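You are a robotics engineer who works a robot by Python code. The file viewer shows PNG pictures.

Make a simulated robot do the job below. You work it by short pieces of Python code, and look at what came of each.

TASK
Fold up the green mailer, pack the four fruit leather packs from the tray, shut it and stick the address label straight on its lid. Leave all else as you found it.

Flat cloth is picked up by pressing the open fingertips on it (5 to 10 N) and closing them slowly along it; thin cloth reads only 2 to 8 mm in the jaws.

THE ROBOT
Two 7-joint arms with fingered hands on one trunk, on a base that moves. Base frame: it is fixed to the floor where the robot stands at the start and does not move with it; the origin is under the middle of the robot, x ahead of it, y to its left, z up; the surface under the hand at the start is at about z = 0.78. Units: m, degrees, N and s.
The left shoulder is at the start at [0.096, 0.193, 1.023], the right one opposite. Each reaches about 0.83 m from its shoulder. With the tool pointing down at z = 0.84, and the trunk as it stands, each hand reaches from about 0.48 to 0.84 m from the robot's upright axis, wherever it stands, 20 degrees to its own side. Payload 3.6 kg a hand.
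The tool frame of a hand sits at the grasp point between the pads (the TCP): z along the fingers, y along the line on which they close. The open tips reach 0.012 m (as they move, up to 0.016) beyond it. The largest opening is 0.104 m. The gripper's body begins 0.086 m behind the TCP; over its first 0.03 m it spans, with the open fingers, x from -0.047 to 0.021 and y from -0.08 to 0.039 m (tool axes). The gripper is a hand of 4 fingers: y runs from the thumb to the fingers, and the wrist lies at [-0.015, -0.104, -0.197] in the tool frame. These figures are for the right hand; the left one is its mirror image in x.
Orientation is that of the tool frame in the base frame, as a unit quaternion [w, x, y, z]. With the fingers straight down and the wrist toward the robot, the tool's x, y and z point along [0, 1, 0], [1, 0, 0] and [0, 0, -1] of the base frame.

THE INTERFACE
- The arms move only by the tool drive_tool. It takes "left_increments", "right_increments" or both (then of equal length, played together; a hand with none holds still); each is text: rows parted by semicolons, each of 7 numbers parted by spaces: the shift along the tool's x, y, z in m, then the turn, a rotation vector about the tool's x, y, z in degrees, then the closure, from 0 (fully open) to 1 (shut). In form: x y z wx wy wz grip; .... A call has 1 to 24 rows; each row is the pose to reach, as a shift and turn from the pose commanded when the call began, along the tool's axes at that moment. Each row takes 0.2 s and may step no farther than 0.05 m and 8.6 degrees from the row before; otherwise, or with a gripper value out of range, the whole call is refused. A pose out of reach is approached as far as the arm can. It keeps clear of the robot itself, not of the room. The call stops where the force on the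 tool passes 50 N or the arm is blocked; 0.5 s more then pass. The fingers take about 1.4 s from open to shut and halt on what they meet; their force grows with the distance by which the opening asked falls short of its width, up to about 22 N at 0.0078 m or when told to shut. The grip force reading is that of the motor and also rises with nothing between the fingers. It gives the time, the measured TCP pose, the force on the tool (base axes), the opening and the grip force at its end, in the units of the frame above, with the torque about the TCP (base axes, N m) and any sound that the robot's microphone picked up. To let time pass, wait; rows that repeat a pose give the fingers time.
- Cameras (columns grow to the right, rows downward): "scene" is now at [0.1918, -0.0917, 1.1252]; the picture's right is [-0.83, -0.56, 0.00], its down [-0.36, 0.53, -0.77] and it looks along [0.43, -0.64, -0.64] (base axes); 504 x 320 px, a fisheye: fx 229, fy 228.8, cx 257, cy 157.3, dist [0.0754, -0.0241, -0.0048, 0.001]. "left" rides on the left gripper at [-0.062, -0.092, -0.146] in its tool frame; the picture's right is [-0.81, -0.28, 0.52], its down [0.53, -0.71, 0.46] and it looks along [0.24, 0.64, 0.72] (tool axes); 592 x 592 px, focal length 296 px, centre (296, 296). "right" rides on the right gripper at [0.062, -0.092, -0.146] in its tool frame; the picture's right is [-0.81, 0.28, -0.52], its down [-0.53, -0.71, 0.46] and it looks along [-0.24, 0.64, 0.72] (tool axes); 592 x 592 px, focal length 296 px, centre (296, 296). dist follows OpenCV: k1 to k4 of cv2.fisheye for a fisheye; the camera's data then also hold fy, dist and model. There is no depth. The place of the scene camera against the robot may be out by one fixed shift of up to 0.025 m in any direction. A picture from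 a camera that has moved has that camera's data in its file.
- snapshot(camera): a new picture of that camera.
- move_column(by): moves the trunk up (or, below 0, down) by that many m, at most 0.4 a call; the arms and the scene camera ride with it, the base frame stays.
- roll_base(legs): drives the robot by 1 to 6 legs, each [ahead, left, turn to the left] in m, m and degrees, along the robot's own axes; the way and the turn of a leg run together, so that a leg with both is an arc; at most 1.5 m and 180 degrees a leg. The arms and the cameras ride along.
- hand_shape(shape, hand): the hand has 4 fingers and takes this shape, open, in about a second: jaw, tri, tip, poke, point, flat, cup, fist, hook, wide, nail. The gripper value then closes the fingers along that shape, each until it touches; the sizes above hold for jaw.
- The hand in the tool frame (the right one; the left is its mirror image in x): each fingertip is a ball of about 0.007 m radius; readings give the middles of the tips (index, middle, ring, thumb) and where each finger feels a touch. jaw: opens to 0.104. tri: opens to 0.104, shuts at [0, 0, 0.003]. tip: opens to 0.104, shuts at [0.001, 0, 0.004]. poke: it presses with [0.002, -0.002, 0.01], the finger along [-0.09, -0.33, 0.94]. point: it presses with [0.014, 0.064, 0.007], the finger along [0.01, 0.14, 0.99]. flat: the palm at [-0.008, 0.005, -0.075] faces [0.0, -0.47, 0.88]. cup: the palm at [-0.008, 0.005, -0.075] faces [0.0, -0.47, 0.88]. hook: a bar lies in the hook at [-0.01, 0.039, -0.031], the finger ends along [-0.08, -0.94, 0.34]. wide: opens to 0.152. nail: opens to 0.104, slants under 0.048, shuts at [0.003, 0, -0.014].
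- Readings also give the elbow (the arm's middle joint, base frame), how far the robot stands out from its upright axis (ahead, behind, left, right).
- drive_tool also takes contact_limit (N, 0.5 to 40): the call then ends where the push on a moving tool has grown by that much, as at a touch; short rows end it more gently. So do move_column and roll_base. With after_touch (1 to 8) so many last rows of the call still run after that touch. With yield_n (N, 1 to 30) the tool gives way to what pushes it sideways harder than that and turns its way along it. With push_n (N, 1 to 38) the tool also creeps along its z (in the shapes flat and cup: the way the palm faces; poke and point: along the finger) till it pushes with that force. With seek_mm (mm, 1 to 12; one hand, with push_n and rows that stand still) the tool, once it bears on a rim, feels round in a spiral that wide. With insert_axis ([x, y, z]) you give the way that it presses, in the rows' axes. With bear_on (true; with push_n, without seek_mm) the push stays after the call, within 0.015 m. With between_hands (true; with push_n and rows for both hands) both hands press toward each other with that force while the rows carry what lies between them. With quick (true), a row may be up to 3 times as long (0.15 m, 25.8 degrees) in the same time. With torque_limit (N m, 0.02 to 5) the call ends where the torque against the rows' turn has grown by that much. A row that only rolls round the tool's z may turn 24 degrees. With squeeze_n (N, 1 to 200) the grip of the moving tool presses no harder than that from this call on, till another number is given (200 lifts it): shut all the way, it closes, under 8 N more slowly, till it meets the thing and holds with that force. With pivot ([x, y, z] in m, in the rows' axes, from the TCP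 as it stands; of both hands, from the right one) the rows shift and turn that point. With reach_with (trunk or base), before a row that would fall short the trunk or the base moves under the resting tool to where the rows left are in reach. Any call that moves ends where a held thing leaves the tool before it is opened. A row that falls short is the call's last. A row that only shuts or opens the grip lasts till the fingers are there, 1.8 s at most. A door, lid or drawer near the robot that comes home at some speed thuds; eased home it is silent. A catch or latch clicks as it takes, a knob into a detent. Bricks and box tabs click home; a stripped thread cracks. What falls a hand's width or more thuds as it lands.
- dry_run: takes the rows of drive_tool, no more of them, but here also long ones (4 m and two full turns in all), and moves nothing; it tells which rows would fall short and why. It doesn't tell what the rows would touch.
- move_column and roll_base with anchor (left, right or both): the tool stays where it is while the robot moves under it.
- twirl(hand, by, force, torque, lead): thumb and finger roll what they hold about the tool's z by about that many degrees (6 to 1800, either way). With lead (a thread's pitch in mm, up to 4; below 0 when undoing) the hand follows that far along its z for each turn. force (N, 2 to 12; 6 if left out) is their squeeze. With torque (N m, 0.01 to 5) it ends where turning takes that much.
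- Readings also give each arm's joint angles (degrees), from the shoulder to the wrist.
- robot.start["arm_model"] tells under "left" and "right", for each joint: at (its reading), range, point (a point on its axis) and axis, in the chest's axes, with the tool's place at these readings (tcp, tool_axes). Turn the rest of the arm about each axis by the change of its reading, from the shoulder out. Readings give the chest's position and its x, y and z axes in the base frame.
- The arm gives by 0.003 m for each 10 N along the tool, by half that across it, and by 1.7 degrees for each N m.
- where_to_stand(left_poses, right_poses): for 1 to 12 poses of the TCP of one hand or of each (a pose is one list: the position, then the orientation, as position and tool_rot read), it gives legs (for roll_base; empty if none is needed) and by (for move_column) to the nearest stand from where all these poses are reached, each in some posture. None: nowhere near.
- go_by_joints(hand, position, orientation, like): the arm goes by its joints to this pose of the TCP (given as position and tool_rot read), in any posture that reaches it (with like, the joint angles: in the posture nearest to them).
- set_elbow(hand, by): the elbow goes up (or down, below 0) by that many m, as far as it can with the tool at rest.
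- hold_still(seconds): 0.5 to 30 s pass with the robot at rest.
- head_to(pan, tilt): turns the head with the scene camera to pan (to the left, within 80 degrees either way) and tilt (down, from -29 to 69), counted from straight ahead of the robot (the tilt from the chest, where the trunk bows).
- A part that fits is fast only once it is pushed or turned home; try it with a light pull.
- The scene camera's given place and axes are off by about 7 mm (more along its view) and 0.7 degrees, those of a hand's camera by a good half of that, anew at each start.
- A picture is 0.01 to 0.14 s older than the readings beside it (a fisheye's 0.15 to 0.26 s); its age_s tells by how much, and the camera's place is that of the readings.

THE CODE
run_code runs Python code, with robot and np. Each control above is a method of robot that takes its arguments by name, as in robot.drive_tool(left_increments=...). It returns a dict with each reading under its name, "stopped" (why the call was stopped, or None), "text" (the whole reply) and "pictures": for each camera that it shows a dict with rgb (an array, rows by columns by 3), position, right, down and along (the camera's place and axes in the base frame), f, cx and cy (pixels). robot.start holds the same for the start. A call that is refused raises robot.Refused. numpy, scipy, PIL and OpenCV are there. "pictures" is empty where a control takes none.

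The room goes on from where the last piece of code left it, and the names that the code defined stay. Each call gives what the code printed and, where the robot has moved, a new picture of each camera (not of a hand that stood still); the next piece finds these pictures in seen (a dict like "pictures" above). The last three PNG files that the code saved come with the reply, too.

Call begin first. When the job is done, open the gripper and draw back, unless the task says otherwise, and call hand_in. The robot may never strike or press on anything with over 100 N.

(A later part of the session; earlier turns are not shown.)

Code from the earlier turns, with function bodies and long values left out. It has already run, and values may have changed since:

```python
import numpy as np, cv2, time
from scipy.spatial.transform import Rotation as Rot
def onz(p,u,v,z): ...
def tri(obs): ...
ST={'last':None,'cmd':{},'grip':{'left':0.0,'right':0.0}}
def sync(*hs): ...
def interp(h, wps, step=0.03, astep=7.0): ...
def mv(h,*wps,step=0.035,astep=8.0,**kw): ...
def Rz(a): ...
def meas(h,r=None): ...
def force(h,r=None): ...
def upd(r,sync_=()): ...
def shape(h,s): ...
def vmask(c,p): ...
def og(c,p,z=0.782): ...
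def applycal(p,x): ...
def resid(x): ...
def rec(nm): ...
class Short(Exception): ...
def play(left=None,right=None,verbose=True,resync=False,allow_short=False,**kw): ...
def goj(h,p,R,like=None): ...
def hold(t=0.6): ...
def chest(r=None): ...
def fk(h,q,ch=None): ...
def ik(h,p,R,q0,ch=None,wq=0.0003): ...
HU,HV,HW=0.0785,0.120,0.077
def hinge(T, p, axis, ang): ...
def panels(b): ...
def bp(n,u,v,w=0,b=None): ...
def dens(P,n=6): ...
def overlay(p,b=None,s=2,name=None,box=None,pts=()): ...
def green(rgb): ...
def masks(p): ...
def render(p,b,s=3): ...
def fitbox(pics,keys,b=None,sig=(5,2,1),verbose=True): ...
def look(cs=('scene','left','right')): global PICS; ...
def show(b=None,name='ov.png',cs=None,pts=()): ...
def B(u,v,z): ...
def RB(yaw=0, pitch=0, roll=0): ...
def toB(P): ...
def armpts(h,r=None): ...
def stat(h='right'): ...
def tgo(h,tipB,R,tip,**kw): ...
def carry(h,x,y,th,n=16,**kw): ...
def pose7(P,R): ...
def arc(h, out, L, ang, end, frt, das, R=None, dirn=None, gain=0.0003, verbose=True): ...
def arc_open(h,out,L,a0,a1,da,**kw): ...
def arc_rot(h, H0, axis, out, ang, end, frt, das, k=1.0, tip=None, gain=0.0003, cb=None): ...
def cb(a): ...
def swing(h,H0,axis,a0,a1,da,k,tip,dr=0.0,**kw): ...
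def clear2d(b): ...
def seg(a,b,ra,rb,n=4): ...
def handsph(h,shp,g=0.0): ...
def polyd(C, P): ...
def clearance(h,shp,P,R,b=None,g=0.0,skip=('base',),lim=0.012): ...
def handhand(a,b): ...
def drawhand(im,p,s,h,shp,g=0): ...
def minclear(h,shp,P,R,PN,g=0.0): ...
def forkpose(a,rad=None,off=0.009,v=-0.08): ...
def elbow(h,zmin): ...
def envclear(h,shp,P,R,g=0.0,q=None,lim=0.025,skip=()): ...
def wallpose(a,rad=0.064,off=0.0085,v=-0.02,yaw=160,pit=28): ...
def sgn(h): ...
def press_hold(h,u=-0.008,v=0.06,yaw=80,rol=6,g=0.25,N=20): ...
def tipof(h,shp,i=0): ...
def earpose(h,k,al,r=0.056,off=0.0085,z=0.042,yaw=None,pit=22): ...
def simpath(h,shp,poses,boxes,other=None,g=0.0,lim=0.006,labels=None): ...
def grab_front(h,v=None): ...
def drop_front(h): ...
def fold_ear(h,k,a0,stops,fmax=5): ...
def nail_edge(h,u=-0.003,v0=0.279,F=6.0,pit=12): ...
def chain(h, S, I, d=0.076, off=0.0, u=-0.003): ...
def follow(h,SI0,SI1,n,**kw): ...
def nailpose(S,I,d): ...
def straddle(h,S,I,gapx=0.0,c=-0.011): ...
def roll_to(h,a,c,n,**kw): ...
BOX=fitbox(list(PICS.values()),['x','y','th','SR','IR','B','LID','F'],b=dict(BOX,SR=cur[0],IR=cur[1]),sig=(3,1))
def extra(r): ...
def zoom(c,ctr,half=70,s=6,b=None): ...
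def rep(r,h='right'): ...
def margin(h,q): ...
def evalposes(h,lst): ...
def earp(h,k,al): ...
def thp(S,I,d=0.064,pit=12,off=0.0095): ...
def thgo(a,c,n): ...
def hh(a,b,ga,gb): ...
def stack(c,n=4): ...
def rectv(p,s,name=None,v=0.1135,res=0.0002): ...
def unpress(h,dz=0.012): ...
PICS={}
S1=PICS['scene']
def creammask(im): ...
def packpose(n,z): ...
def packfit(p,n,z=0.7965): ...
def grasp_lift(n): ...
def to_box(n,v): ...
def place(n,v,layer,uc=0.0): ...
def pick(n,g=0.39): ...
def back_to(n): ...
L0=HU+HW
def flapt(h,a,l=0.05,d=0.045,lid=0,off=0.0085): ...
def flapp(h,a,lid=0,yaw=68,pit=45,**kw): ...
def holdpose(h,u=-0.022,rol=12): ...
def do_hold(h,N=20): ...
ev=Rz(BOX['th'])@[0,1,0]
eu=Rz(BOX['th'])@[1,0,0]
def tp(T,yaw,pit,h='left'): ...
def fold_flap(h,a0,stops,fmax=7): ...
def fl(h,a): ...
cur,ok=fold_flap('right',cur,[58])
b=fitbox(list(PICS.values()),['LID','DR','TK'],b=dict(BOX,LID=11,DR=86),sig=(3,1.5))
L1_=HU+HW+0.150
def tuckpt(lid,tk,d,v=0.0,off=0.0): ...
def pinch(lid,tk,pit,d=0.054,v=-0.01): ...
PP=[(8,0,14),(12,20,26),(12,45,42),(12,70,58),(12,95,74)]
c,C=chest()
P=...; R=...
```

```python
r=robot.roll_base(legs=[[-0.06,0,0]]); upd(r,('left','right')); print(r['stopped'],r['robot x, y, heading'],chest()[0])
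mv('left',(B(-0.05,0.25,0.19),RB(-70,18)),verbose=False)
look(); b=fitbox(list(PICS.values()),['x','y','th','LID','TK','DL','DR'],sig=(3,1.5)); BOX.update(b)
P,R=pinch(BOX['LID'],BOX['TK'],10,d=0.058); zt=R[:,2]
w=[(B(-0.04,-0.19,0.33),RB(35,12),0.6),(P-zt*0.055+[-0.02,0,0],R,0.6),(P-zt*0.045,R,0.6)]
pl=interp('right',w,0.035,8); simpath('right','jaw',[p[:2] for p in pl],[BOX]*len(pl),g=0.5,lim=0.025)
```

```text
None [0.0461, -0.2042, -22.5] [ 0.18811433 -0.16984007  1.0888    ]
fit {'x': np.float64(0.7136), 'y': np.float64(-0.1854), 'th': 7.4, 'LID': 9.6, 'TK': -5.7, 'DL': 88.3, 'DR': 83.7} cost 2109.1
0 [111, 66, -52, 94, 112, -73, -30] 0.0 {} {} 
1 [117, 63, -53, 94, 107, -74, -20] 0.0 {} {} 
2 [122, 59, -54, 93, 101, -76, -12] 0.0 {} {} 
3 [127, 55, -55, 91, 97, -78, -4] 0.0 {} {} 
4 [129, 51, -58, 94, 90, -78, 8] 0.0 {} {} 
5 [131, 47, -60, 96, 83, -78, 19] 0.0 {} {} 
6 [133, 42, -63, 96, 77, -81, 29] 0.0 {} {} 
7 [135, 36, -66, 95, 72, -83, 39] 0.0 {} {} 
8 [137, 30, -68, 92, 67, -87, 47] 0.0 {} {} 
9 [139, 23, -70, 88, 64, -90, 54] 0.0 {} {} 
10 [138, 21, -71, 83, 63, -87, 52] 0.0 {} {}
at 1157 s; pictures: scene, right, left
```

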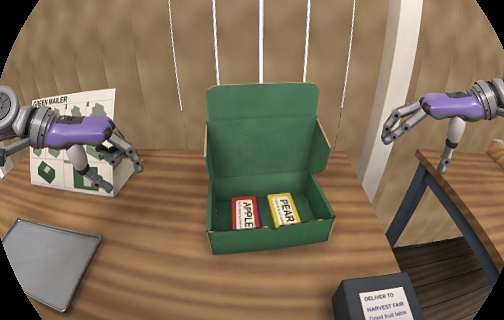

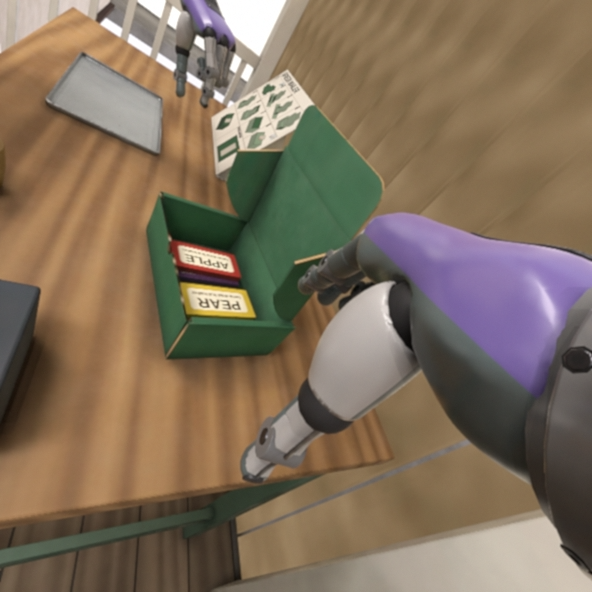

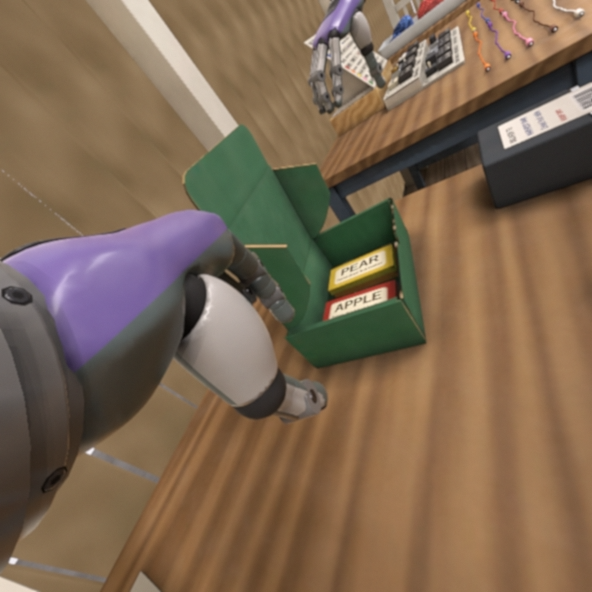

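```python
play(right=pl,verbose=False); print(np.round(ST['last']['right_joint angles']))
r=mv('right',(P,R,0.6),step=0.015,verbose=False); rep(r)
look(); show(BOX,'ov1.png')
r=mv('right',(None,None,1.0),squeeze_n=16,verbose=False); rep(r)
def pin_to(a,c,n):
    r=play(right=[pinch(*(np.array(a)+(np.array(c)-np.array(a))*t),d=0.058)+(1.0,) for t in np.linspace(0,1,n+1)[1:]],verbose=False); print(c,end=' '); rep(r); return r
cur=(BOX['LID'],BOX['TK'],10)
for nx in [(9,12,22),(8,28,34),(8,45,44)]:
    r=pin_to(cur,nx,3); cur=nx
    if np.linalg.norm(force('right'))>14: print('FORCE'); break
look(); b=fitbox(list(PICS.values()),['x','y','th','LID','TK'],b=dict(BOX,LID=cur[0],TK=cur[1]),sig=(3,1.5)); show(b)
```

```text
[139.  21. -71.  83.  63. -87.  51.]
gap 0.0416 gf 0.0 {} tips [[78.0, -4.6, 289.8], [21.7, -10.7, 281.0]] F [ 0.3  0.2 -1.3] touch None 
gap 0.0 gf 16.1 {} tips [[54.1, -5.0, 285.8], [40.8, -9.7, 283.9]] F [ 0.9  0.  -0.1] touch [[49.1, -5.3, 285.1], [48.9, -20.0, 284.7], [48.7, -38.3, 288.5], [46.0, -10.5, 285.8]] 
(9, 12, 22) gap 0.0 gf 16.0 {} tips [[37.5, -4.2, 284.8], [25.7, -9.7, 279.4]] F [-0.9 -1.1  2.7] touch [[33.4, -4.0, 282.8], [32.8, -21.1, 281.4], [31.7, -36.3, 286.4], [30.8, -10.1, 282.0]] 
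(8, 28, 34) gap 0.0 gf 16.1 {} tips [[24.9, -5.7, 280.1], [14.0, -10.6, 275.3]] F [-1.7 -1.7  8.6] touch [[21.1, -5.3, 278.8], [20.6, -21.1, 278.4], [18.9, -38.3, 282.3], [18.1, -11.1, 275.9]] 
(8, 45, 44) gap 0.0 gf 16.2 {} tips [[12.6, -5.4, 274.2], [1.9, -9.4, 268.1]] F [-5.4 -0.6 14.4] touch [[9.5, -5.1, 272.5], [8.4, -22.5, 271.5], [6.5, -37.4, 274.6], [6.9, -11.3, 269.6]] 
FORCE
fit {'x': np.float64(0.7166), 'y': np.float64(-0.1849), 'th': 7.0, 'LID': 18.8, 'TK': 9.0} cost 1777.2
at 1166 s; pictures: scene, right, ov1.png, ov.png
```

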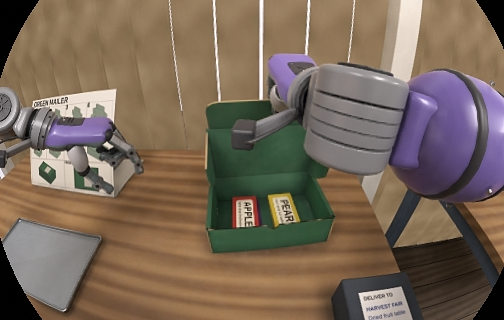

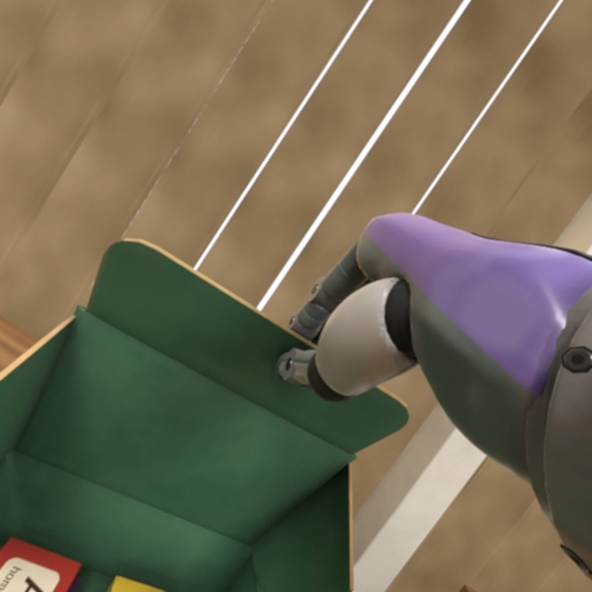

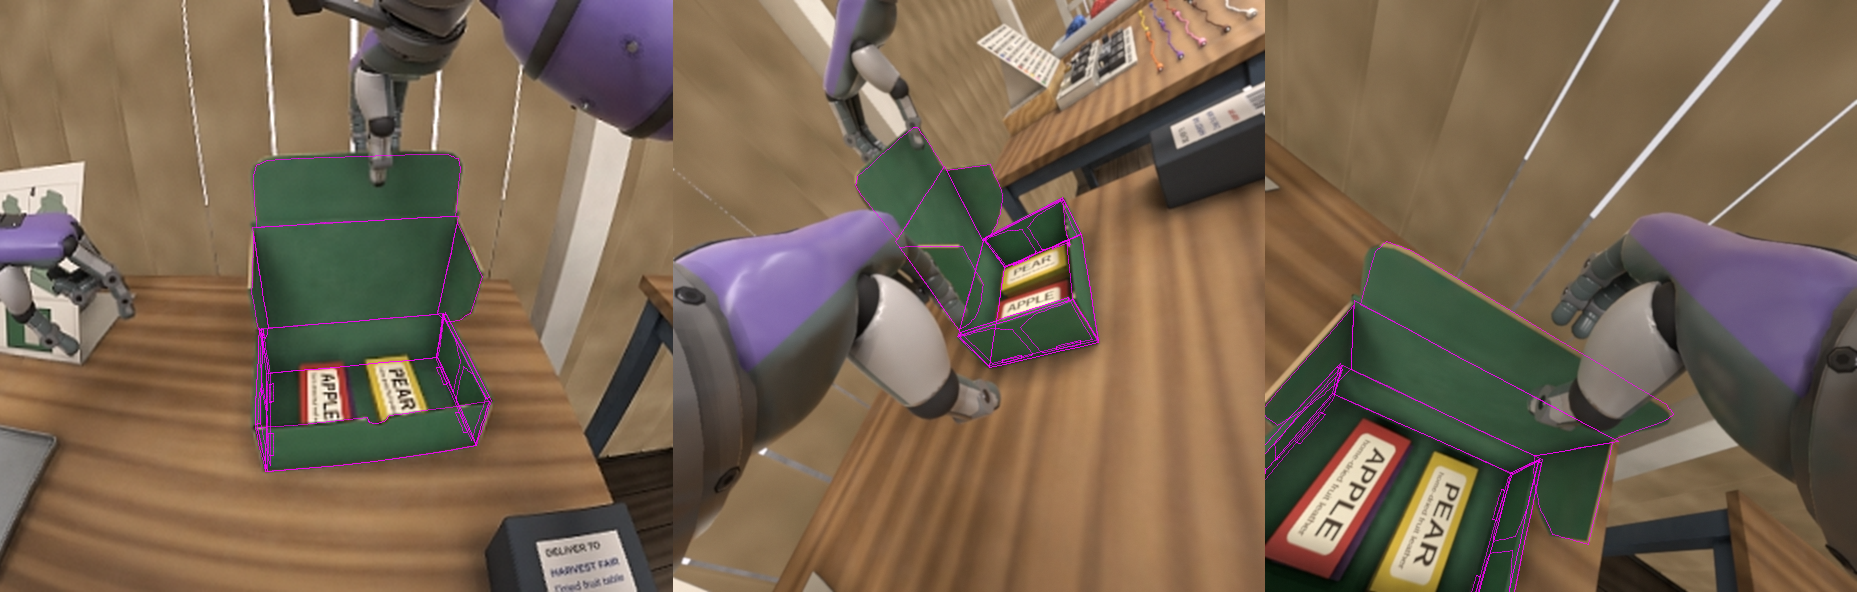

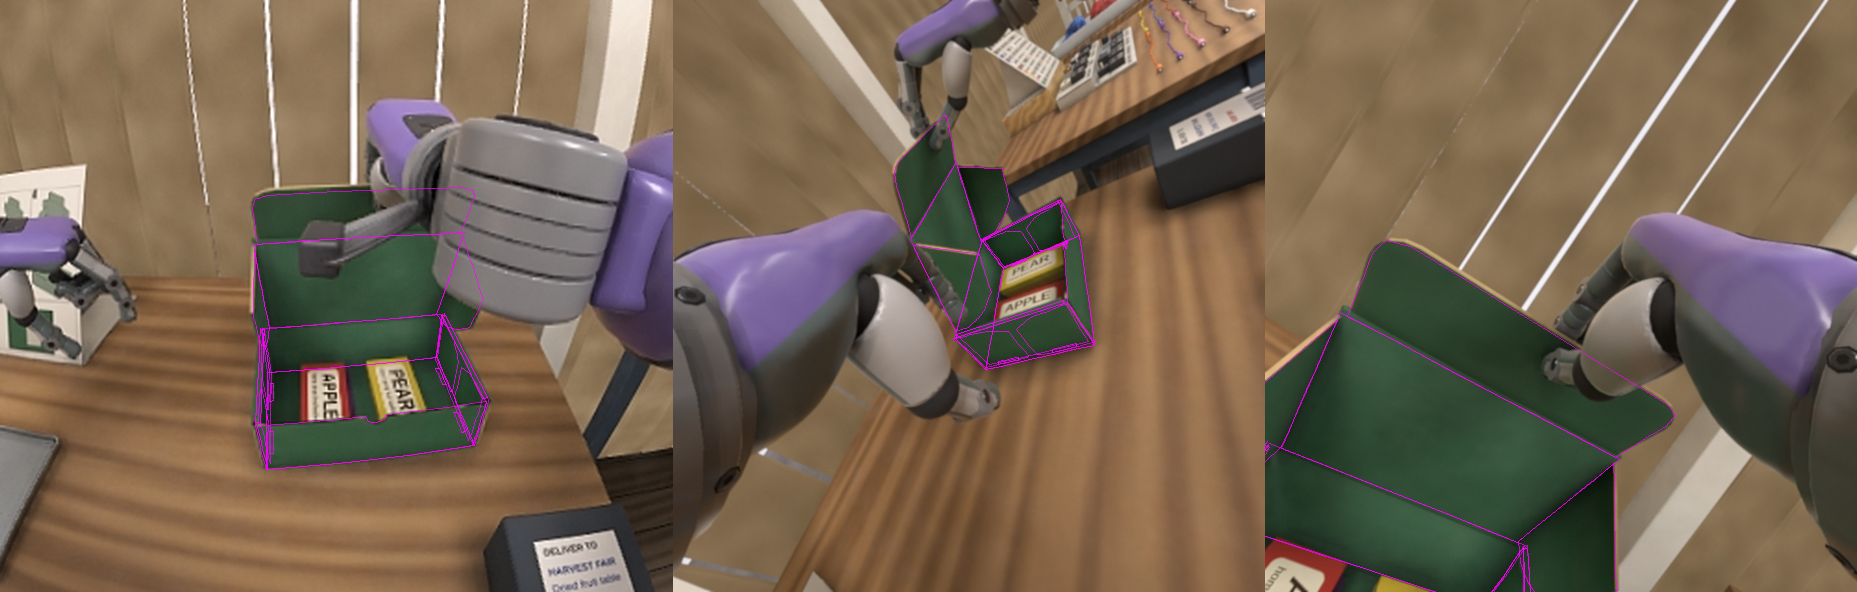

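```python
def pin2(lid,tk,pit,n,d=0.057,**kw):
    P,R=pinch(lid,tk,pit,d=d); r=mv('right',(P,R,1.0),step=0.004,astep=4,verbose=False,**kw); print((lid,tk,pit),end=' '); rep(r); return r
r=pin2(13,20,46,3,squeeze_n=22)
r=pin2(11,28,58,3)
r=pin2(9,34,68,3)
look(); b=fitbox(list(PICS.values()),['x','LID','TK'],b=dict(BOX,LID=12,TK=25),sig=(3,1.5)); show(b); print(np.round(ST['last']['right_joint angles']),ST['last']['right_moment'])
```

```text
(13, 20, 46) gap 0.0 gf 21.9 {} tips [[17.4, -6.1, 278.6], [7.3, -10.9, 271.4]] F [-0.4  1.9  3.8] touch [[13.6, -7.1, 276.2], [12.8, -22.5, 275.3], [11.2, -37.0, 278.7], [11.3, -10.6, 272.5]] 
(11, 28, 58) gap 0.0 gf 22.1 {} tips [[18.0, -2.2, 276.1], [9.4, -9.4, 266.6]] F [-1.7  2.   2.7] touch [[11.9, -0.7, 278.1], [14.8, -22.6, 272.1], [10.7, -36.9, 276.0], [13.8, -8.9, 269.0]] 
(9, 34, 68) gap 0.0 gf 22.3 {} tips [[20.9, 1.3, 272.4], [15.3, -9.2, 261.3]] F [ 0.3 -0.1  1.1] touch [[13.7, 2.3, 275.2], [16.8, -22.1, 267.9], [13.7, -35.9, 270.7], [18.9, -9.3, 262.3]] 
fit {'x': np.float64(0.7357), 'LID': 21.2, 'TK': 14.1} cost 1292.9
[116.  36. -91. 124. -24. -81.  93.] [0.12, 0.33, 0.05]
at 1169 s; pictures: scene, right, ov.png
```

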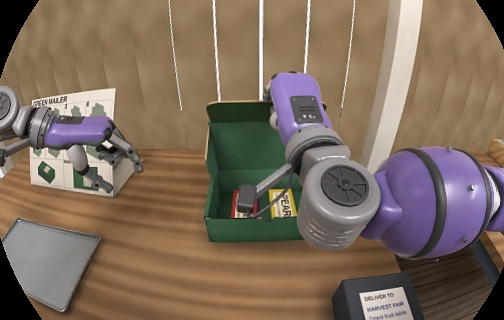

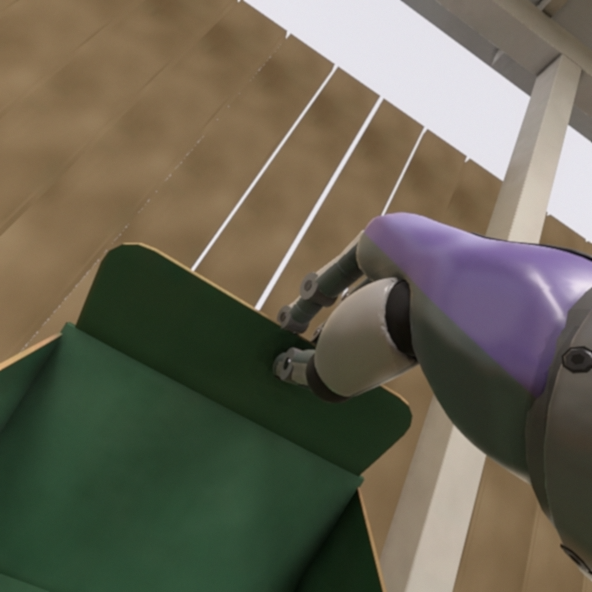

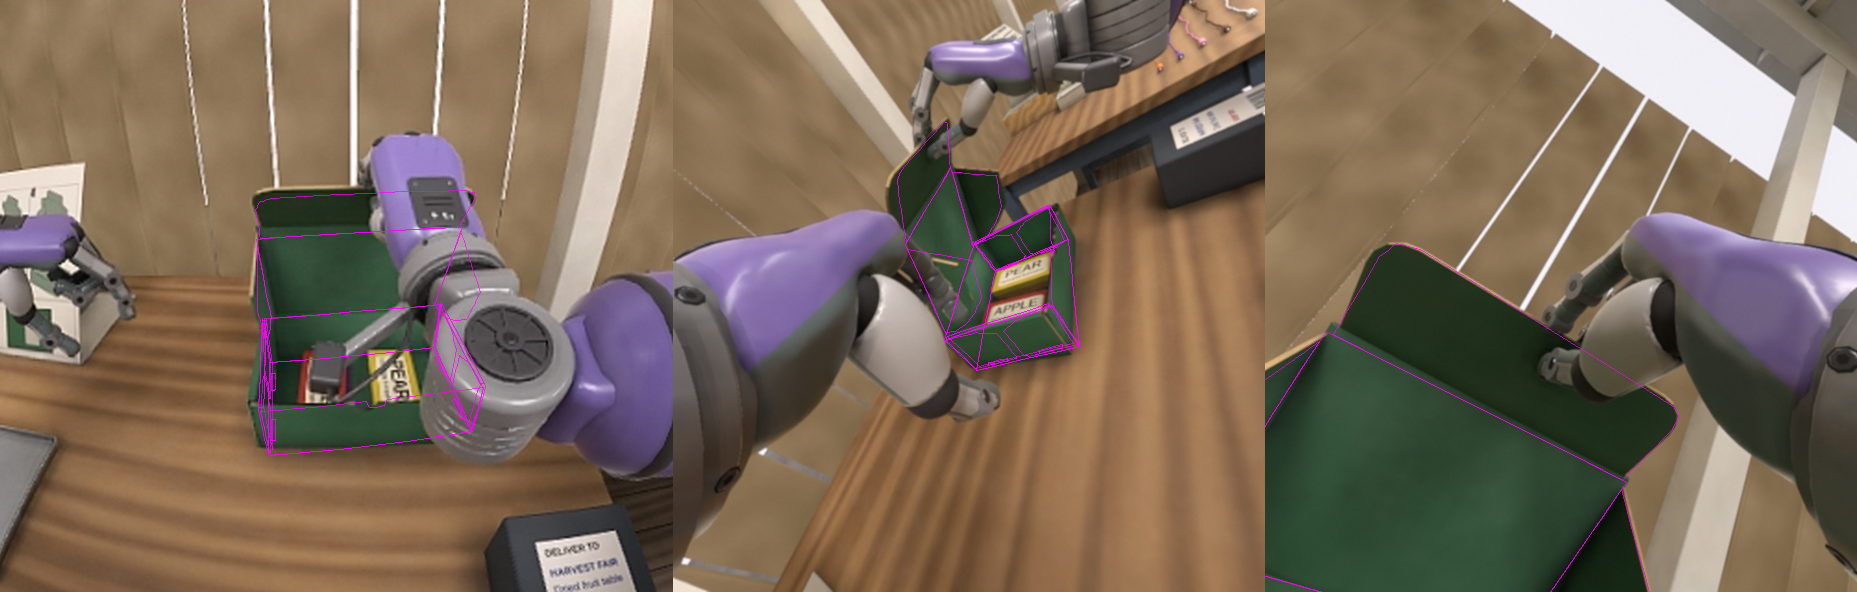

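```python
b=fitbox(list(PICS.values()),['x','y','th','ry','z','LID','TK'],b=dict(b,th=3,LID=18,TK=22),sig=(5,3,1.5)); show(b)
b2=fitbox(list(PICS.values()),['x','y','th','LID','TK'],b=dict(b,ry=0,z=0),sig=(3,1.5)); show(b2,'ov1.png')
```

```text
fit {'x': np.float64(0.7322), 'y': np.float64(-0.1806), 'th': 3.4, 'ry': 2.1, 'z': 0.0023, 'LID': 22.0, 'TK': 15.9} cost 954.3
fit {'x': np.float64(0.7354), 'y': np.float64(-0.1806), 'th': 3.5, 'LID': 20.0, 'TK': 16.6} cost 973.3
at 1169 s; pictures: ov.png, ov1.png
```

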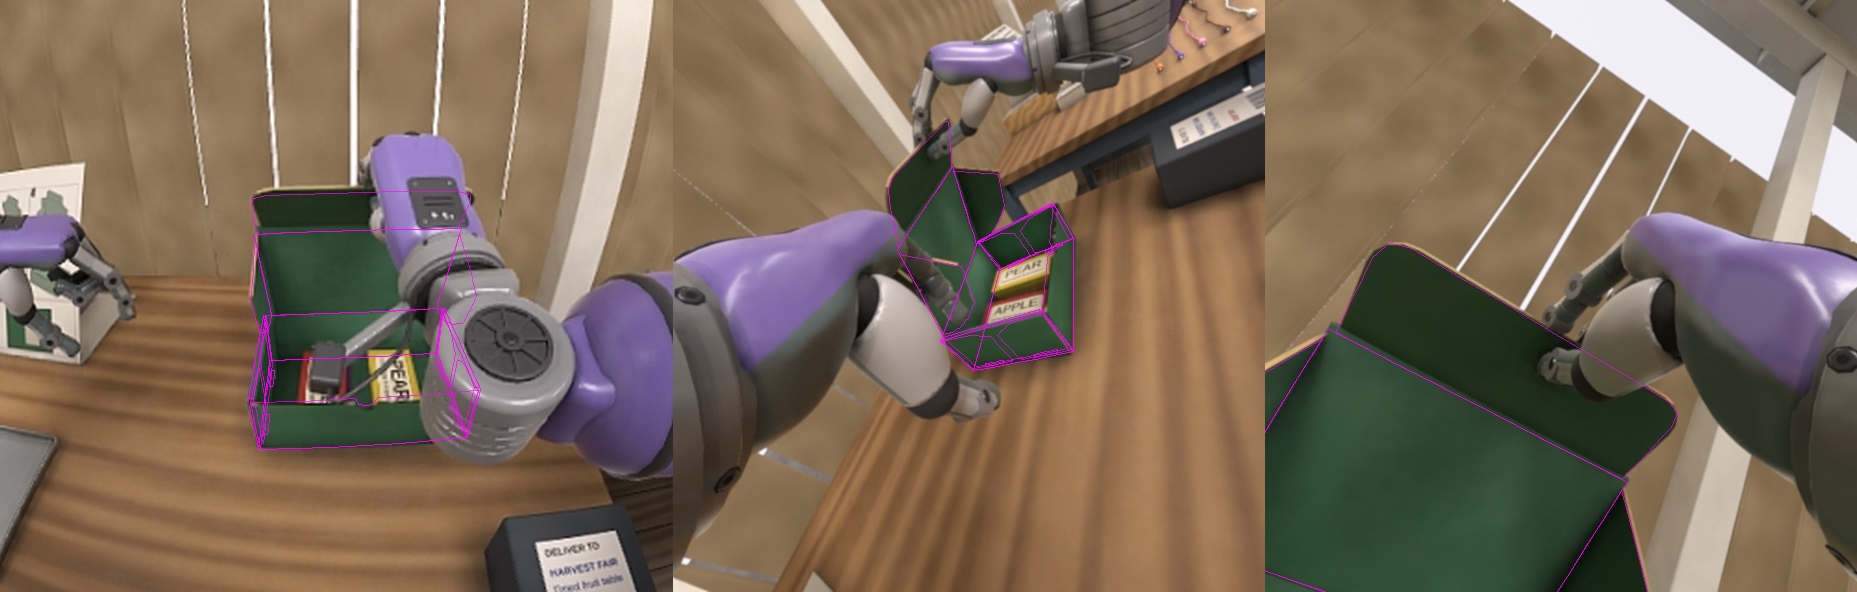

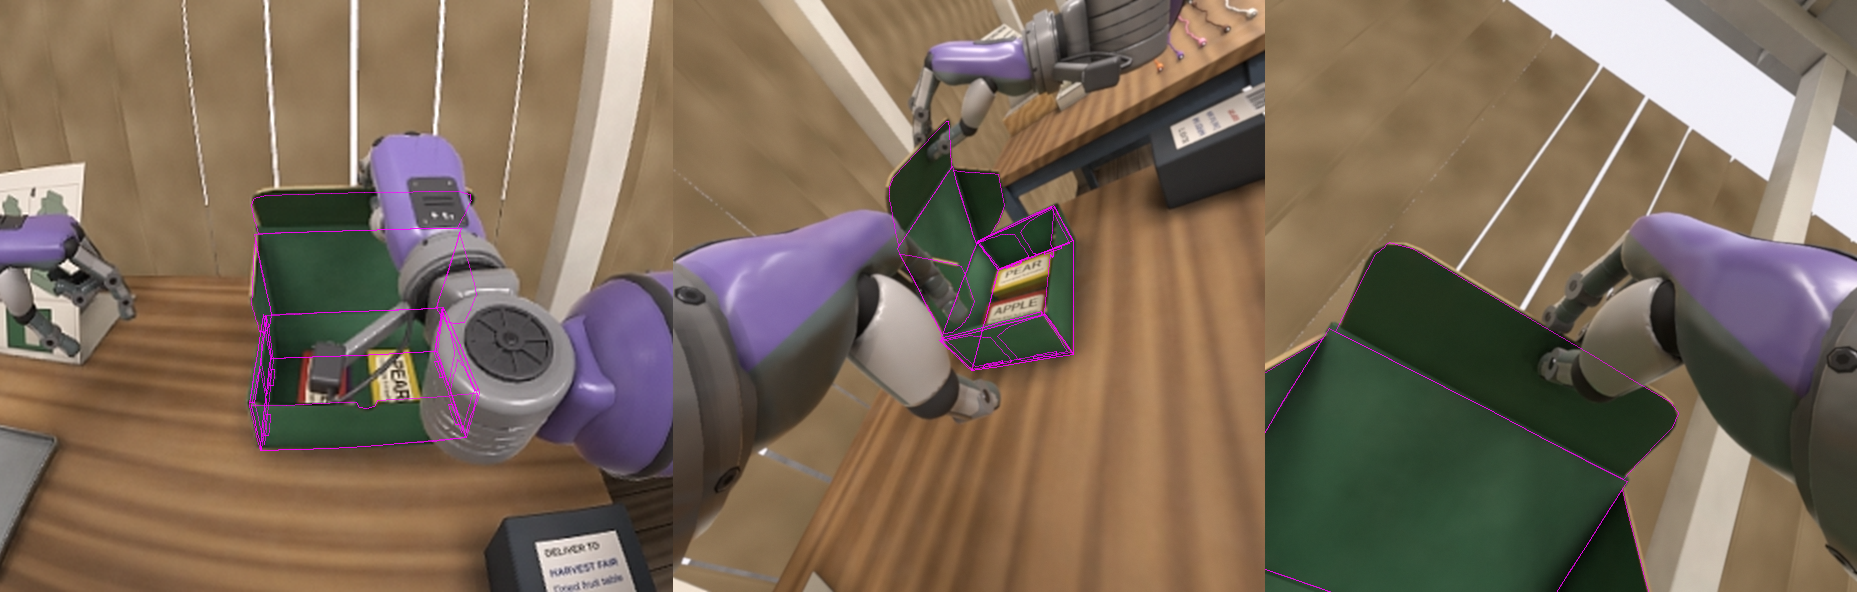

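```python
P,R=ST['cmd']['right']; T=P+R@[0,0,0.003]
R2=RB(0,36); r=mv('right',(T-R2@[0,0,0.003]+[0,0,0.002],R2,1.0),astep=5,verbose=False); rep(r)
r=mv('right',(None,None,0.45),squeeze_n=200,verbose=False); rep(r)
P,R=ST['cmd']['right']; r=mv('right',(P+[-0.012,0,0.055],R),verbose=False); rep(r)
look(); b=fitbox(list(PICS.values()),['x','y','th','LID','TK','DL','DR'],b=dict(b2,LID=14,TK=5),sig=(4,2.5,1.5)); show(b); BOX.update(b)
print('bottom',onz(S1,336,165,0.78),onz(S1,235,107,0.78),'foot',onz(S1,368,141,0.78))
print(tri([(S1,388,56),(PICS['scene'],115,89)]))
```

```text
gap 0.0 gf 22.1 {} tips [[21.4, -2.7, 272.0], [10.4, -9.0, 264.8]] F [ 0.5 -1.9  1.5] touch [[18.5, -2.9, 269.7], [15.3, -20.1, 269.0], [11.0, -37.6, 271.8], [14.6, -8.5, 267.6]] 
gap 0.0579 gf 0.0 {} tips [[45.9, -4.2, 290.0], [-12.7, -10.4, 248.7]] F [-0.5  0.9  0.6] touch None 
gap 0.0581 gf 0.0 {} tips [[34.0, -1.9, 347.6], [-24.7, -8.0, 306.4]] F [-0.3  0.6  0.9] touch None 
fit {'x': np.float64(0.734), 'y': np.float64(-0.1811), 'th': 0.5, 'LID': 12.1, 'TK': -5.5, 'DL': 87.1, 'DR': 84.7} cost 2205.3
bottom [0.78630359 0.2382686  0.78      ] [0.80847545 0.65204975 0.78      ] foot [0.95477823 0.21844342 0.78      ]
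(array([0.92666182, 0.22396363, 1.04175597]), [0.0006902758503284627, 0.0006902758503282167])
at 1174 s; pictures: scene, right, ov.png
```

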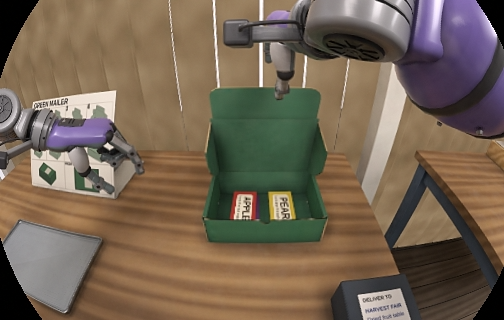

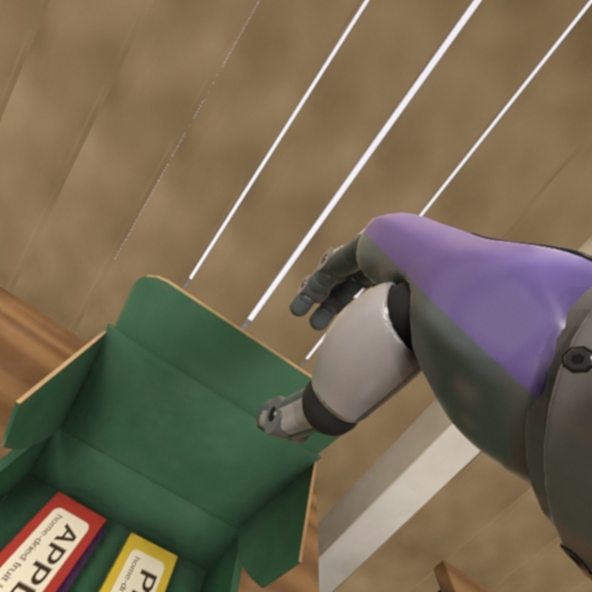

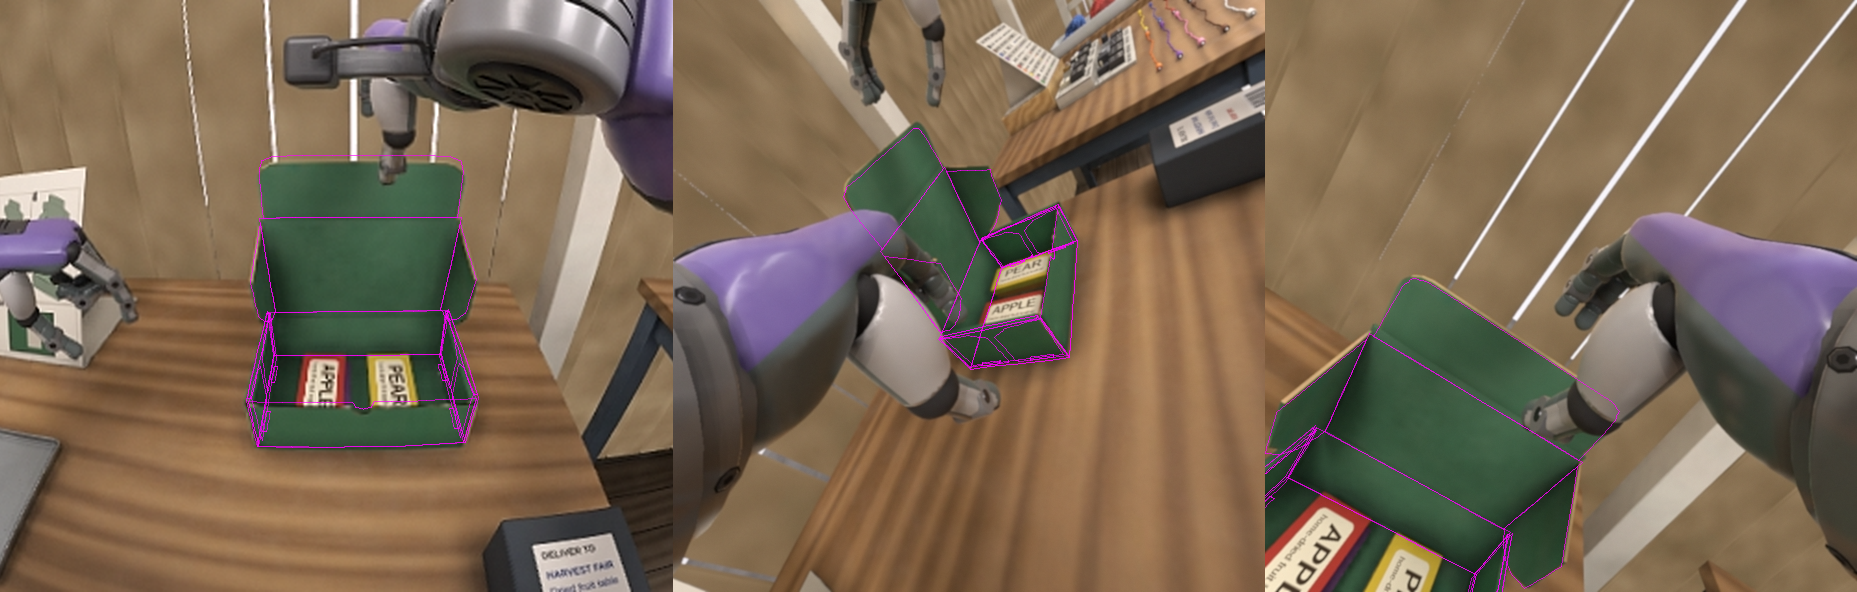

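```python
BOX.update(LID=11,TK=-1)
CARD=[np.array([[0.786,0.236,0.78],[0.808,0.652,0.78],[0.949,0.64,1.042],[0.927,0.222,1.042]]),np.array([[0.786,0.236,0.781],[0.955,0.218,0.781],[0.927,0.222,1.042]])]
def cardclear(h,shp,P,R,q,g=0,ch=None):
    C_,r_=handsph(h,shp,g); Cw=P+C_@R.T; pts=fk(h,q,ch)[2]; ex=seg(pts[5],pts[3],0.058,0.058,9)
    Cw=np.vstack([Cw,[e[0] for e in ex]]); r_=np.concatenate([r_,[e[1] for e in ex]])
    return round(min(float((polyd(Cw,Q)-r_).min()) for Q in CARD),3)
def lidp(lid,l=0.04,v=0.06,off=0.0085,yaw=None,pit=None):
    T=bp('LID',L0+l,v,-off,dict(BOX,LID=lid))
    yaw=float(np.interp(lid,[10,40,70],[82,78,72])) if yaw is None else yaw; pit=float(np.interp(lid,[10,40,70],[28,22,15])) if pit is None else pit
    R=RB(-yaw,pit); return T-R@tipof('left','point'),R,0
def tuckf(lid,tk,pit,d,g=0.35,v=0.045,off=0.0085):
    R=RB(0,pit); w=0.007+0.052*(1-g); return tuckpt(lid,tk,d,v,off)-R@[0,w,0.0035],R,g
PATH=[(10,60,38,0.056),(10,80,35,0.052),(14,100,30,0.048),(30,104,28,0.046),(45,104,28,0.044),(60,105,28,0.042),(68,105,28,0.040)]
c,C=chest()
for dx,dy in ((0.05,-0.06),(0.03,-0.03),(0.05,0)):
    ch=(c+[dx,dy,0],C); ql=ST['last']['left_joint angles']; qr=ST['last']['right_joint angles']; print(dx,dy)
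    for a in [(10,0,10),(10,45,35)]:
        P,R=pinch(*a,v=0.045); qr,e1,_=ik('right',P,R,qr,ch); print('  pinch',a,np.round(qr).astype(int).tolist(),round(e1,3))
    for a in PATH:
        bb=dict(BOX,LID=a[0],TK=a[1]); Pr,Rr,g=tuckf(*a); Pl,Rl,_=lidp(a[0]); qr,e1,_=ik('right',Pr,Rr,qr,ch); ql,e2,_=ik('left',Pl,Rl,ql,ch)
        print('  ',a,np.round(qr).astype(int).tolist(),round(e1,3),clearance('right','jaw',Pr,Rr,bb,g=g,lim=0.008),'| L',np.round(ql).astype(int).tolist(),round(e2,3),clearance('left','point',Pl,Rl,bb,lim=0.008),cardclear('left','point',Pl,Rl,ql,ch=ch),hh(('left','point',Pl,Rl),('right','jaw',Pr,Rr),0,g))
```

```text
0.05 -0.06
  pinch (10, 0, 10) [135, 4, -74, 81, 53, -95, 70] 0.0
  pinch (10, 45, 35) [131, 9, -85, 109, 26, -101, 90] 0.0
   (10, 60, 38, 0.056) [129, 7, -89, 117, 21, -108, 96] 0.0 {'TK': (2, [4, 41, 3])} | L [104, 34, -58, 44, 128, -79, -83] 0.0 {'LID': (-6, [-17, 31, -27]), 'DL': (-5, [-16, 17, -30])} 0.077 0.112
   (10, 80, 35, 0.052) [127, 8, -89, 117, 23, -108, 96] 0.0 {'TK': (2, [4, 41, 3])} | L [104, 34, -58, 44, 128, -79, -83] 0.0 {'LID': (-6, [-17, 31, -27]), 'DL': (-5, [-16, 17, -30])} 0.077 0.104
   (14, 100, 30, 0.048) [125, 8, -88, 117, 26, -108, 96] 0.0 {'TK': (2, [-29, 41, 3])} | L [104, 36, -58, 47, 128, -77, -81] 0.0 {'LID': (-5, [-17, 31, -27]), 'DL': (-5, [-16, 17, -30])} 0.082 0.093
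   (30, 104, 28, 0.046) [122, 6, -90, 121, 25, -112, 100] 0.0 {'TK': (2, [-29, 41, 3])} | L [102, 41, -60, 59, 125, -72, -74] 0.0 {'LID': (-4, [-16, 17, -30]), 'DL': (-4, [-16, 17, -30])} 0.101 0.096
   (45, 104, 28, 0.044) [120, 5, -94, 124, 23, -115, 105] 0.0 {'TK': (2, [-11, 41, 3])} | L [102, 45, -61, 67, 123, -68, -67] 0.0 {'LID': (0, [-16, 17, -30]), 'DL': (0, [-16, 17, -30])} 0.12 0.101
   (60, 105, 28, 0.042) [119, 3, -101, 124, 21, -115, 111] 0.0 {'TK': (2, [4, 41, 3])} | L [102, 48, -63, 75, 119, -63, -60] 0.0 {'LID': (1, [-14, 61, 0]), 'DL': (6, [-16, 17, -30])} 0.14 0.101
   (68, 105, 28, 0.04) [117, 3, -104, 123, 18, -115, 112] 0.0 {'TK': (2, [-11, 41, 3])} | L [102, 50, -64, 78, 116, -62, -56] 0.0 {'LID': (2, [-14, 61, 0])} 0.15 0.102
0.03 -0.03
  pinch (10, 0, 10) [135, 8, -74, 80, 53, -92, 66] 0.0
  pinch (10, 45, 35) [129, 14, -83, 110, 25, -97, 86] 0.0
   (10, 60, 38, 0.056) [127, 14, -88, 119, 19, -105, 92] 0.0 {'TK': (2, [4, 41, 3])} | L [107, 27, -59, 34, 127, -79, -85] 0.0 {'LID': (-6, [-17, 31, -27]), 'DL': (-5, [-16, 17, -30])} 0.077 0.112
   (10, 80, 35, 0.052) [125, 14, -87, 119, 21, -104, 93] 0.0 {'TK': (2, [4, 41, 3])} | L [107, 27, -59, 34, 127, -79, -85] 0.0 {'LID': (-6, [-17, 31, -27]), 'DL': (-5, [-16, 17, -30])} 0.077 0.104
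   (14, 100, 30, 0.048) [124, 14, -86, 118, 24, -104, 92] 0.0 {'TK': (2, [-29, 41, 3])} | L [106, 29, -59, 39, 126, -78, -82] 0.0 {'LID': (-5, [-17, 31, -27]), 'DL': (-5, [-16, 17, -30])} 0.082 0.093
   (30, 104, 28, 0.046) [121, 13, -88, 123, 23, -109, 96] 0.0 {'TK': (2, [-29, 41, 3])} | L [105, 35, -60, 53, 124, -71, -74] 0.0 {'LID': (-4, [-16, 17, -30]), 'DL': (-4, [-16, 17, -30])} 0.101 0.096
   (45, 104, 28, 0.044) [118, 12, -93, 126, 20, -112, 100] 0.0 {'TK': (2, [-11, 41, 3])} | L [104, 39, -62, 62, 121, -67, -67] 0.0 {'LID': (0, [-16, 17, -30]), 'DL': (0, [-16, 17, -30])} 0.12 0.101
   (60, 105, 28, 0.042) [114, 11, -98, 127, 15, -112, 103] 0.0 {'TK': (2, [4, 41, 3])} | L [104, 43, -65, 70, 117, -63, -59] 0.0 {'LID': (1, [-14, 61, 0]), 'DL': (6, [-16, 17, -30])} 0.14 0.101
   (68, 105, 28, 0.04) [112, 11, -100, 126, 12, -112, 105] 0.0 {'TK': (2, [-11, 41, 3])} | L [105, 44, -66, 74, 115, -61, -55] 0.0 {'LID': (2, [-14, 61, 0])} 0.15 0.102
0.05 0
  pinch (10, 0, 10) [135, 14, -74, 90, 55, -94, 69] 0.0
  pinch (10, 45, 35) [130, 20, -83, 118, 26, -100, 88] 0.0
   (10, 60, 38, 0.056) [127, 19, -87, 127, 20, -107, 94] 0.0 {'TK': (2, [4, 41, 3])} | L [103, 32, -60, 52, 127, -71, -77] 0.0 {'LID': (-6, [-17, 31, -27]), 'DL': (-5, [-16, 17, -30])} 0.077 0.112
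   (10, 80, 35, 0.052) [125, 19, -87, 127, 21, -107, 94] 0.0 {'TK': (2, [4, 41, 3])} | L [103, 32, -60, 52, 127, -71, -77] 0.0 {'LID': (-6, [-17, 31, -27]), 'DL': (-5, [-16, 17, -30])} 0.077 0.104
   (14, 100, 30, 0.048) [124, 19, -86, 126, 25, -107, 94] 0.0 {'TK': (2, [-29, 41, 3])} | L [103, 33, -60, 55, 126, -70, -75] 0.0 {'LID': (-5, [-17, 31, -27]), 'DL': (-5, [-16, 17, -30])} 0.082 0.093
   (30, 104, 28, 0.046) [121, 18, -89, 131, 24, -111, 98] 0.0 {'TK': (2, [-29, 41, 3])} | L [103, 38, -62, 64, 123, -65, -68] 0.0 {'LID': (-4, [-16, 17, -30]), 'DL': (-4, [-16, 17, -30])} 0.101 0.096
   (45, 104, 28, 0.044) [118, 16, -93, 134, 20, -115, 102] 0.0 {'TK': (2, [-11, 41, 3])} | L [103, 41, -64, 72, 119, -61, -61] 0.0 {'LID': (0, [-16, 17, -30]), 'DL': (0, [-16, 17, -30])} 0.12 0.101
   (60, 105, 28, 0.042) [116, 15, -101, 134, 16, -115, 108] 0.0 {'TK': (2, [4, 41, 3])} | L [104, 44, -67, 79, 115, -57, -53] 0.0 {'LID': (1, [-14, 61, 0]), 'DL': (6, [-16, 17, -30])} 0.14 0.101
   (68, 105, 28, 0.04) [115, 15, -104, 134, 13, -115, 109] 0.0 {'TK': (2, [-11, 41, 3])} | L [104, 45, -68, 82, 112, -56, -48] 0.0 {'LID': (2, [-14, 61, 0])} 0.15 0.102
at 1174 s; pictures: none, as the robot has not moved
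```

```python
def lidp(lid,l=0.04,v=0.06,off=0.0085):
    T=bp('LID',L0+l,v,-off,dict(BOX,LID=lid))
    yaw=float(np.interp(lid,[10,40,70],[90,85,76])); pit=float(np.interp(lid,[10,40,70],[26,22,15])); rol=float(np.interp(lid,[10,40],[6,0]))
    R=RB(-yaw,pit,0); R=Rot.from_rotvec((Rz(BOX['th'])@[0,1,0])*np.radians(rol)).as_matrix()@R
    return T-R@tipof('left','point'),R,0
B0=dict(BOX)
for x,y,th in ((0.70,-0.185,11),(0.69,-0.17,14),(0.70,-0.17,18)):
    BOX.update(x=x,y=y,th=th); ch=None; ql=ST['last']['left_joint angles']; qr=ST['last']['right_joint angles']; print(x,y,th)
    for a in [(10,45,35)]:
        P,R=pinch(*a,v=0.045); qr,e1,_=ik('right',P,R,qr,ch); print('  pinch',a,np.round(qr).astype(int).tolist(),round(e1,3))
    for a in [PATH[i] for i in (0,3,6)]:
        bb=dict(BOX,LID=a[0],TK=a[1]); Pr,Rr,g=tuckf(*a); Pl,Rl,_=lidp(a[0]); qr,e1,_=ik('right',Pr,Rr,qr,ch); ql,e2,_=ik('left',Pl,Rl,ql,ch)
        print('  ',a,np.round(qr).astype(int).tolist(),round(e1,3),envclear('right','jaw',Pr,Rr,g=g,q=qr,lim=0.06,skip=('table',)),'| L',np.round(ql).astype(int).tolist(),round(e2,3),clearance('left','point',Pl,Rl,bb,lim=0.008),cardclear('left','point',Pl,Rl,ql,ch=ch),hh(('left','point',Pl,Rl),('right','jaw',Pr,Rr),0,g))
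BOX.update(B0)
```

```text
0.7 -0.185 11
  pinch (10, 45, 35) [128, 27, -81, 120, 27, -86, 81] 0.0
   (10, 60, 38, 0.056) [124, 29, -85, 131, 19, -92, 86] 0.0 {} | L [105, 32, -61, 49, 126, -73, -71] 0.0 {'LID': (1, [-17, 31, -27]), 'DL': (2, [-16, 17, -30])} 0.102 0.12
   (30, 104, 28, 0.046) [120, 29, -87, 135, 23, -96, 89] 0.0 {} | L [103, 39, -62, 66, 122, -63, -63] 0.0 {'LID': (2, [-14, 61, 0]), 'DL': (2, [-16, 17, -30])} 0.136 0.099
   (68, 105, 28, 0.04) [110, 29, -100, 139, 5, -99, 95] 0.0 {} | L [103, 48, -68, 88, 106, -51, -38] 0.0 {'LID': (1, [-14, 61, 0])} 0.201 0.104
0.69 -0.17 14
  pinch (10, 45, 35) [128, 26, -81, 122, 27, -85, 81] 0.0
   (10, 60, 38, 0.056) [124, 28, -85, 132, 19, -91, 86] 0.0 {} | L [102, 39, -61, 60, 127, -68, -67] 0.0 {'LID': (1, [-17, 31, -27]), 'DL': (2, [-16, 17, -30])} 0.112 0.12
   (30, 104, 28, 0.046) [119, 29, -87, 137, 23, -95, 89] 0.0 {} | L [100, 45, -62, 75, 122, -59, -60] 0.0 {'LID': (1, [-14, 61, 0]), 'DL': (2, [-16, 17, -30])} 0.148 0.099
   (68, 105, 28, 0.04) [109, 29, -100, 141, 4, -98, 95] 0.0 {} | L [102, 53, -68, 95, 103, -48, -33] 0.0 {'LID': (2, [-14, 61, 0])} 0.213 0.104
0.7 -0.17 18
  pinch (10, 45, 35) [127, 29, -80, 121, 28, -78, 77] 0.0
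   (10, 60, 38, 0.056) [123, 32, -83, 131, 19, -83, 83] 0.0 {} | L [101, 42, -61, 65, 126, -63, -63] 0.0 {'LID': (1, [-17, 31, -27]), 'DL': (2, [-16, 17, -30])} 0.121 0.12
   (30, 104, 28, 0.046) [119, 33, -86, 136, 23, -87, 84] 0.0 {} | L [100, 48, -63, 78, 120, -54, -55] 0.0 {'LID': (1, [-14, 61, 0]), 'DL': (2, [-16, 17, -30])} 0.157 0.099
   (68, 105, 28, 0.04) [108, 35, -98, 141, 3, -89, 90] 0.0 {} | L [102, 54, -69, 97, 99, -46, -26] 0.0 {'LID': (2, [-14, 61, 0])} 0.222 0.104
at 1174 s; pictures: none, as the robot has not moved
```

```python
mv('right',(B(-0.03,-0.20,0.33),RB(35,20),0.6),verbose=False)
shape('left','jaw'); sync('left')
v=0.03; uw=-HU
w=[(B(-0.08,0.15,0.17),RB(-40,8),0.6),(B(uw-0.01,v,0.14),RB(0,0),0.65),(B(uw,v,0.11),RB(0,0),0.65),(B(uw,v,0.05),RB(0,0),0.65)]
pl=interp('left',w,0.035,8); simpath('left','jaw',[p[:2] for p in pl[::2]]+[pl[-1][:2]],[BOX]*len(pl),g=0.65,lim=0.02,other=('right','jaw')+meas('right'))
play(left=pl,verbose=False); stat('left')
r=mv('left',(None,None,1.0),squeeze_n=22,verbose=False); rep(r,'left')
r=carry('left',0.708,-0.168,18,n=16,verbose=False); rep(r,'left')
r=mv('left',(None,None,0.65),verbose=False,squeeze_n=200); rep(r,'left')
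P,R=ST['cmd']['left']; mv('left',(P+[0,0,0.065],R),verbose=False)
mv('left',(B(-0.06,0.16,0.16),RB(-55,6)),(B(-0.01,0.24,0.18),RB(-75,15)),step=0.03,verbose=False)
look(); b=fitbox(list(PICS.values()),['x','y','th','LID','TK','DL','DR'],b=dict(BOX,th=14),sig=(5,2.5,1.5)); show(b); BOX.update(b)
```

```text
0 [108, 73, -62, 110, 111, -54, -25] 0.0 {} {} 0.357
1 [112, 65, -66, 116, 88, -57, 6] 0.0 {} {} 0.317
2 [114, 56, -68, 120, 70, -67, 32] 0.0 {} {} 0.286
3 [116, 45, -71, 121, 59, -79, 55] 0.0 {} {} 0.256
4 [118, 33, -75, 118, 54, -92, 72] 0.0 {} {} 0.229
5 [115, 27, -78, 113, 49, -95, 80] 0.0 {} {} 0.198
6 [109, 28, -83, 112, 41, -90, 82] 0.0 {'F': (18, [0, -25, 2])} {} 0.216
7 [109, 28, -83, 112, 41, -90, 82] 0.0 {'F': (18, [0, -25, 2])} {} 0.216
tips [[-53.3, 24.3, 45.4], [-105.5, 30.3, 45.9]] F [-0.4  0.9  0.4] touch None 
gap 0.0002 gf 22.3 {} tips [[-74.2, 23.5, 44.9], [-88.7, 28.8, 45.1]] F [ 0.4 -0.1  0.7] touch [[-79.2, 23.5, 44.7], [-79.5, 40.3, 44.8], [-79.4, 56.5, 47.8], [-82.4, 29.2, 46.1]] 
gap 0.0002 gf 22.3 {} tips [[-74.8, 27.8, 46.8], [-87.2, 31.1, 47.3]] F [-0.2 -0.2  0.6] touch [[-79.2, 28.3, 47.0], [-78.0, 40.7, 45.4], [-78.8, 58.0, 48.6], [-82.5, 30.9, 48.0]] 
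gap 0.0361 gf 0.1 {} tips [[-53.1, 24.2, 45.4], [-105.3, 30.1, 46.0]] F [ 0.9 -0.2  0.9] touch None 
fit {'x': 0.7058, 'y': -0.1697, 'th': 15.7, 'LID': 9.8, 'TK': -0.8, 'DL': 82.3, 'DR': 81.1} cost 2417.5
at 1191 s; pictures: scene, right, left, ov.png
```

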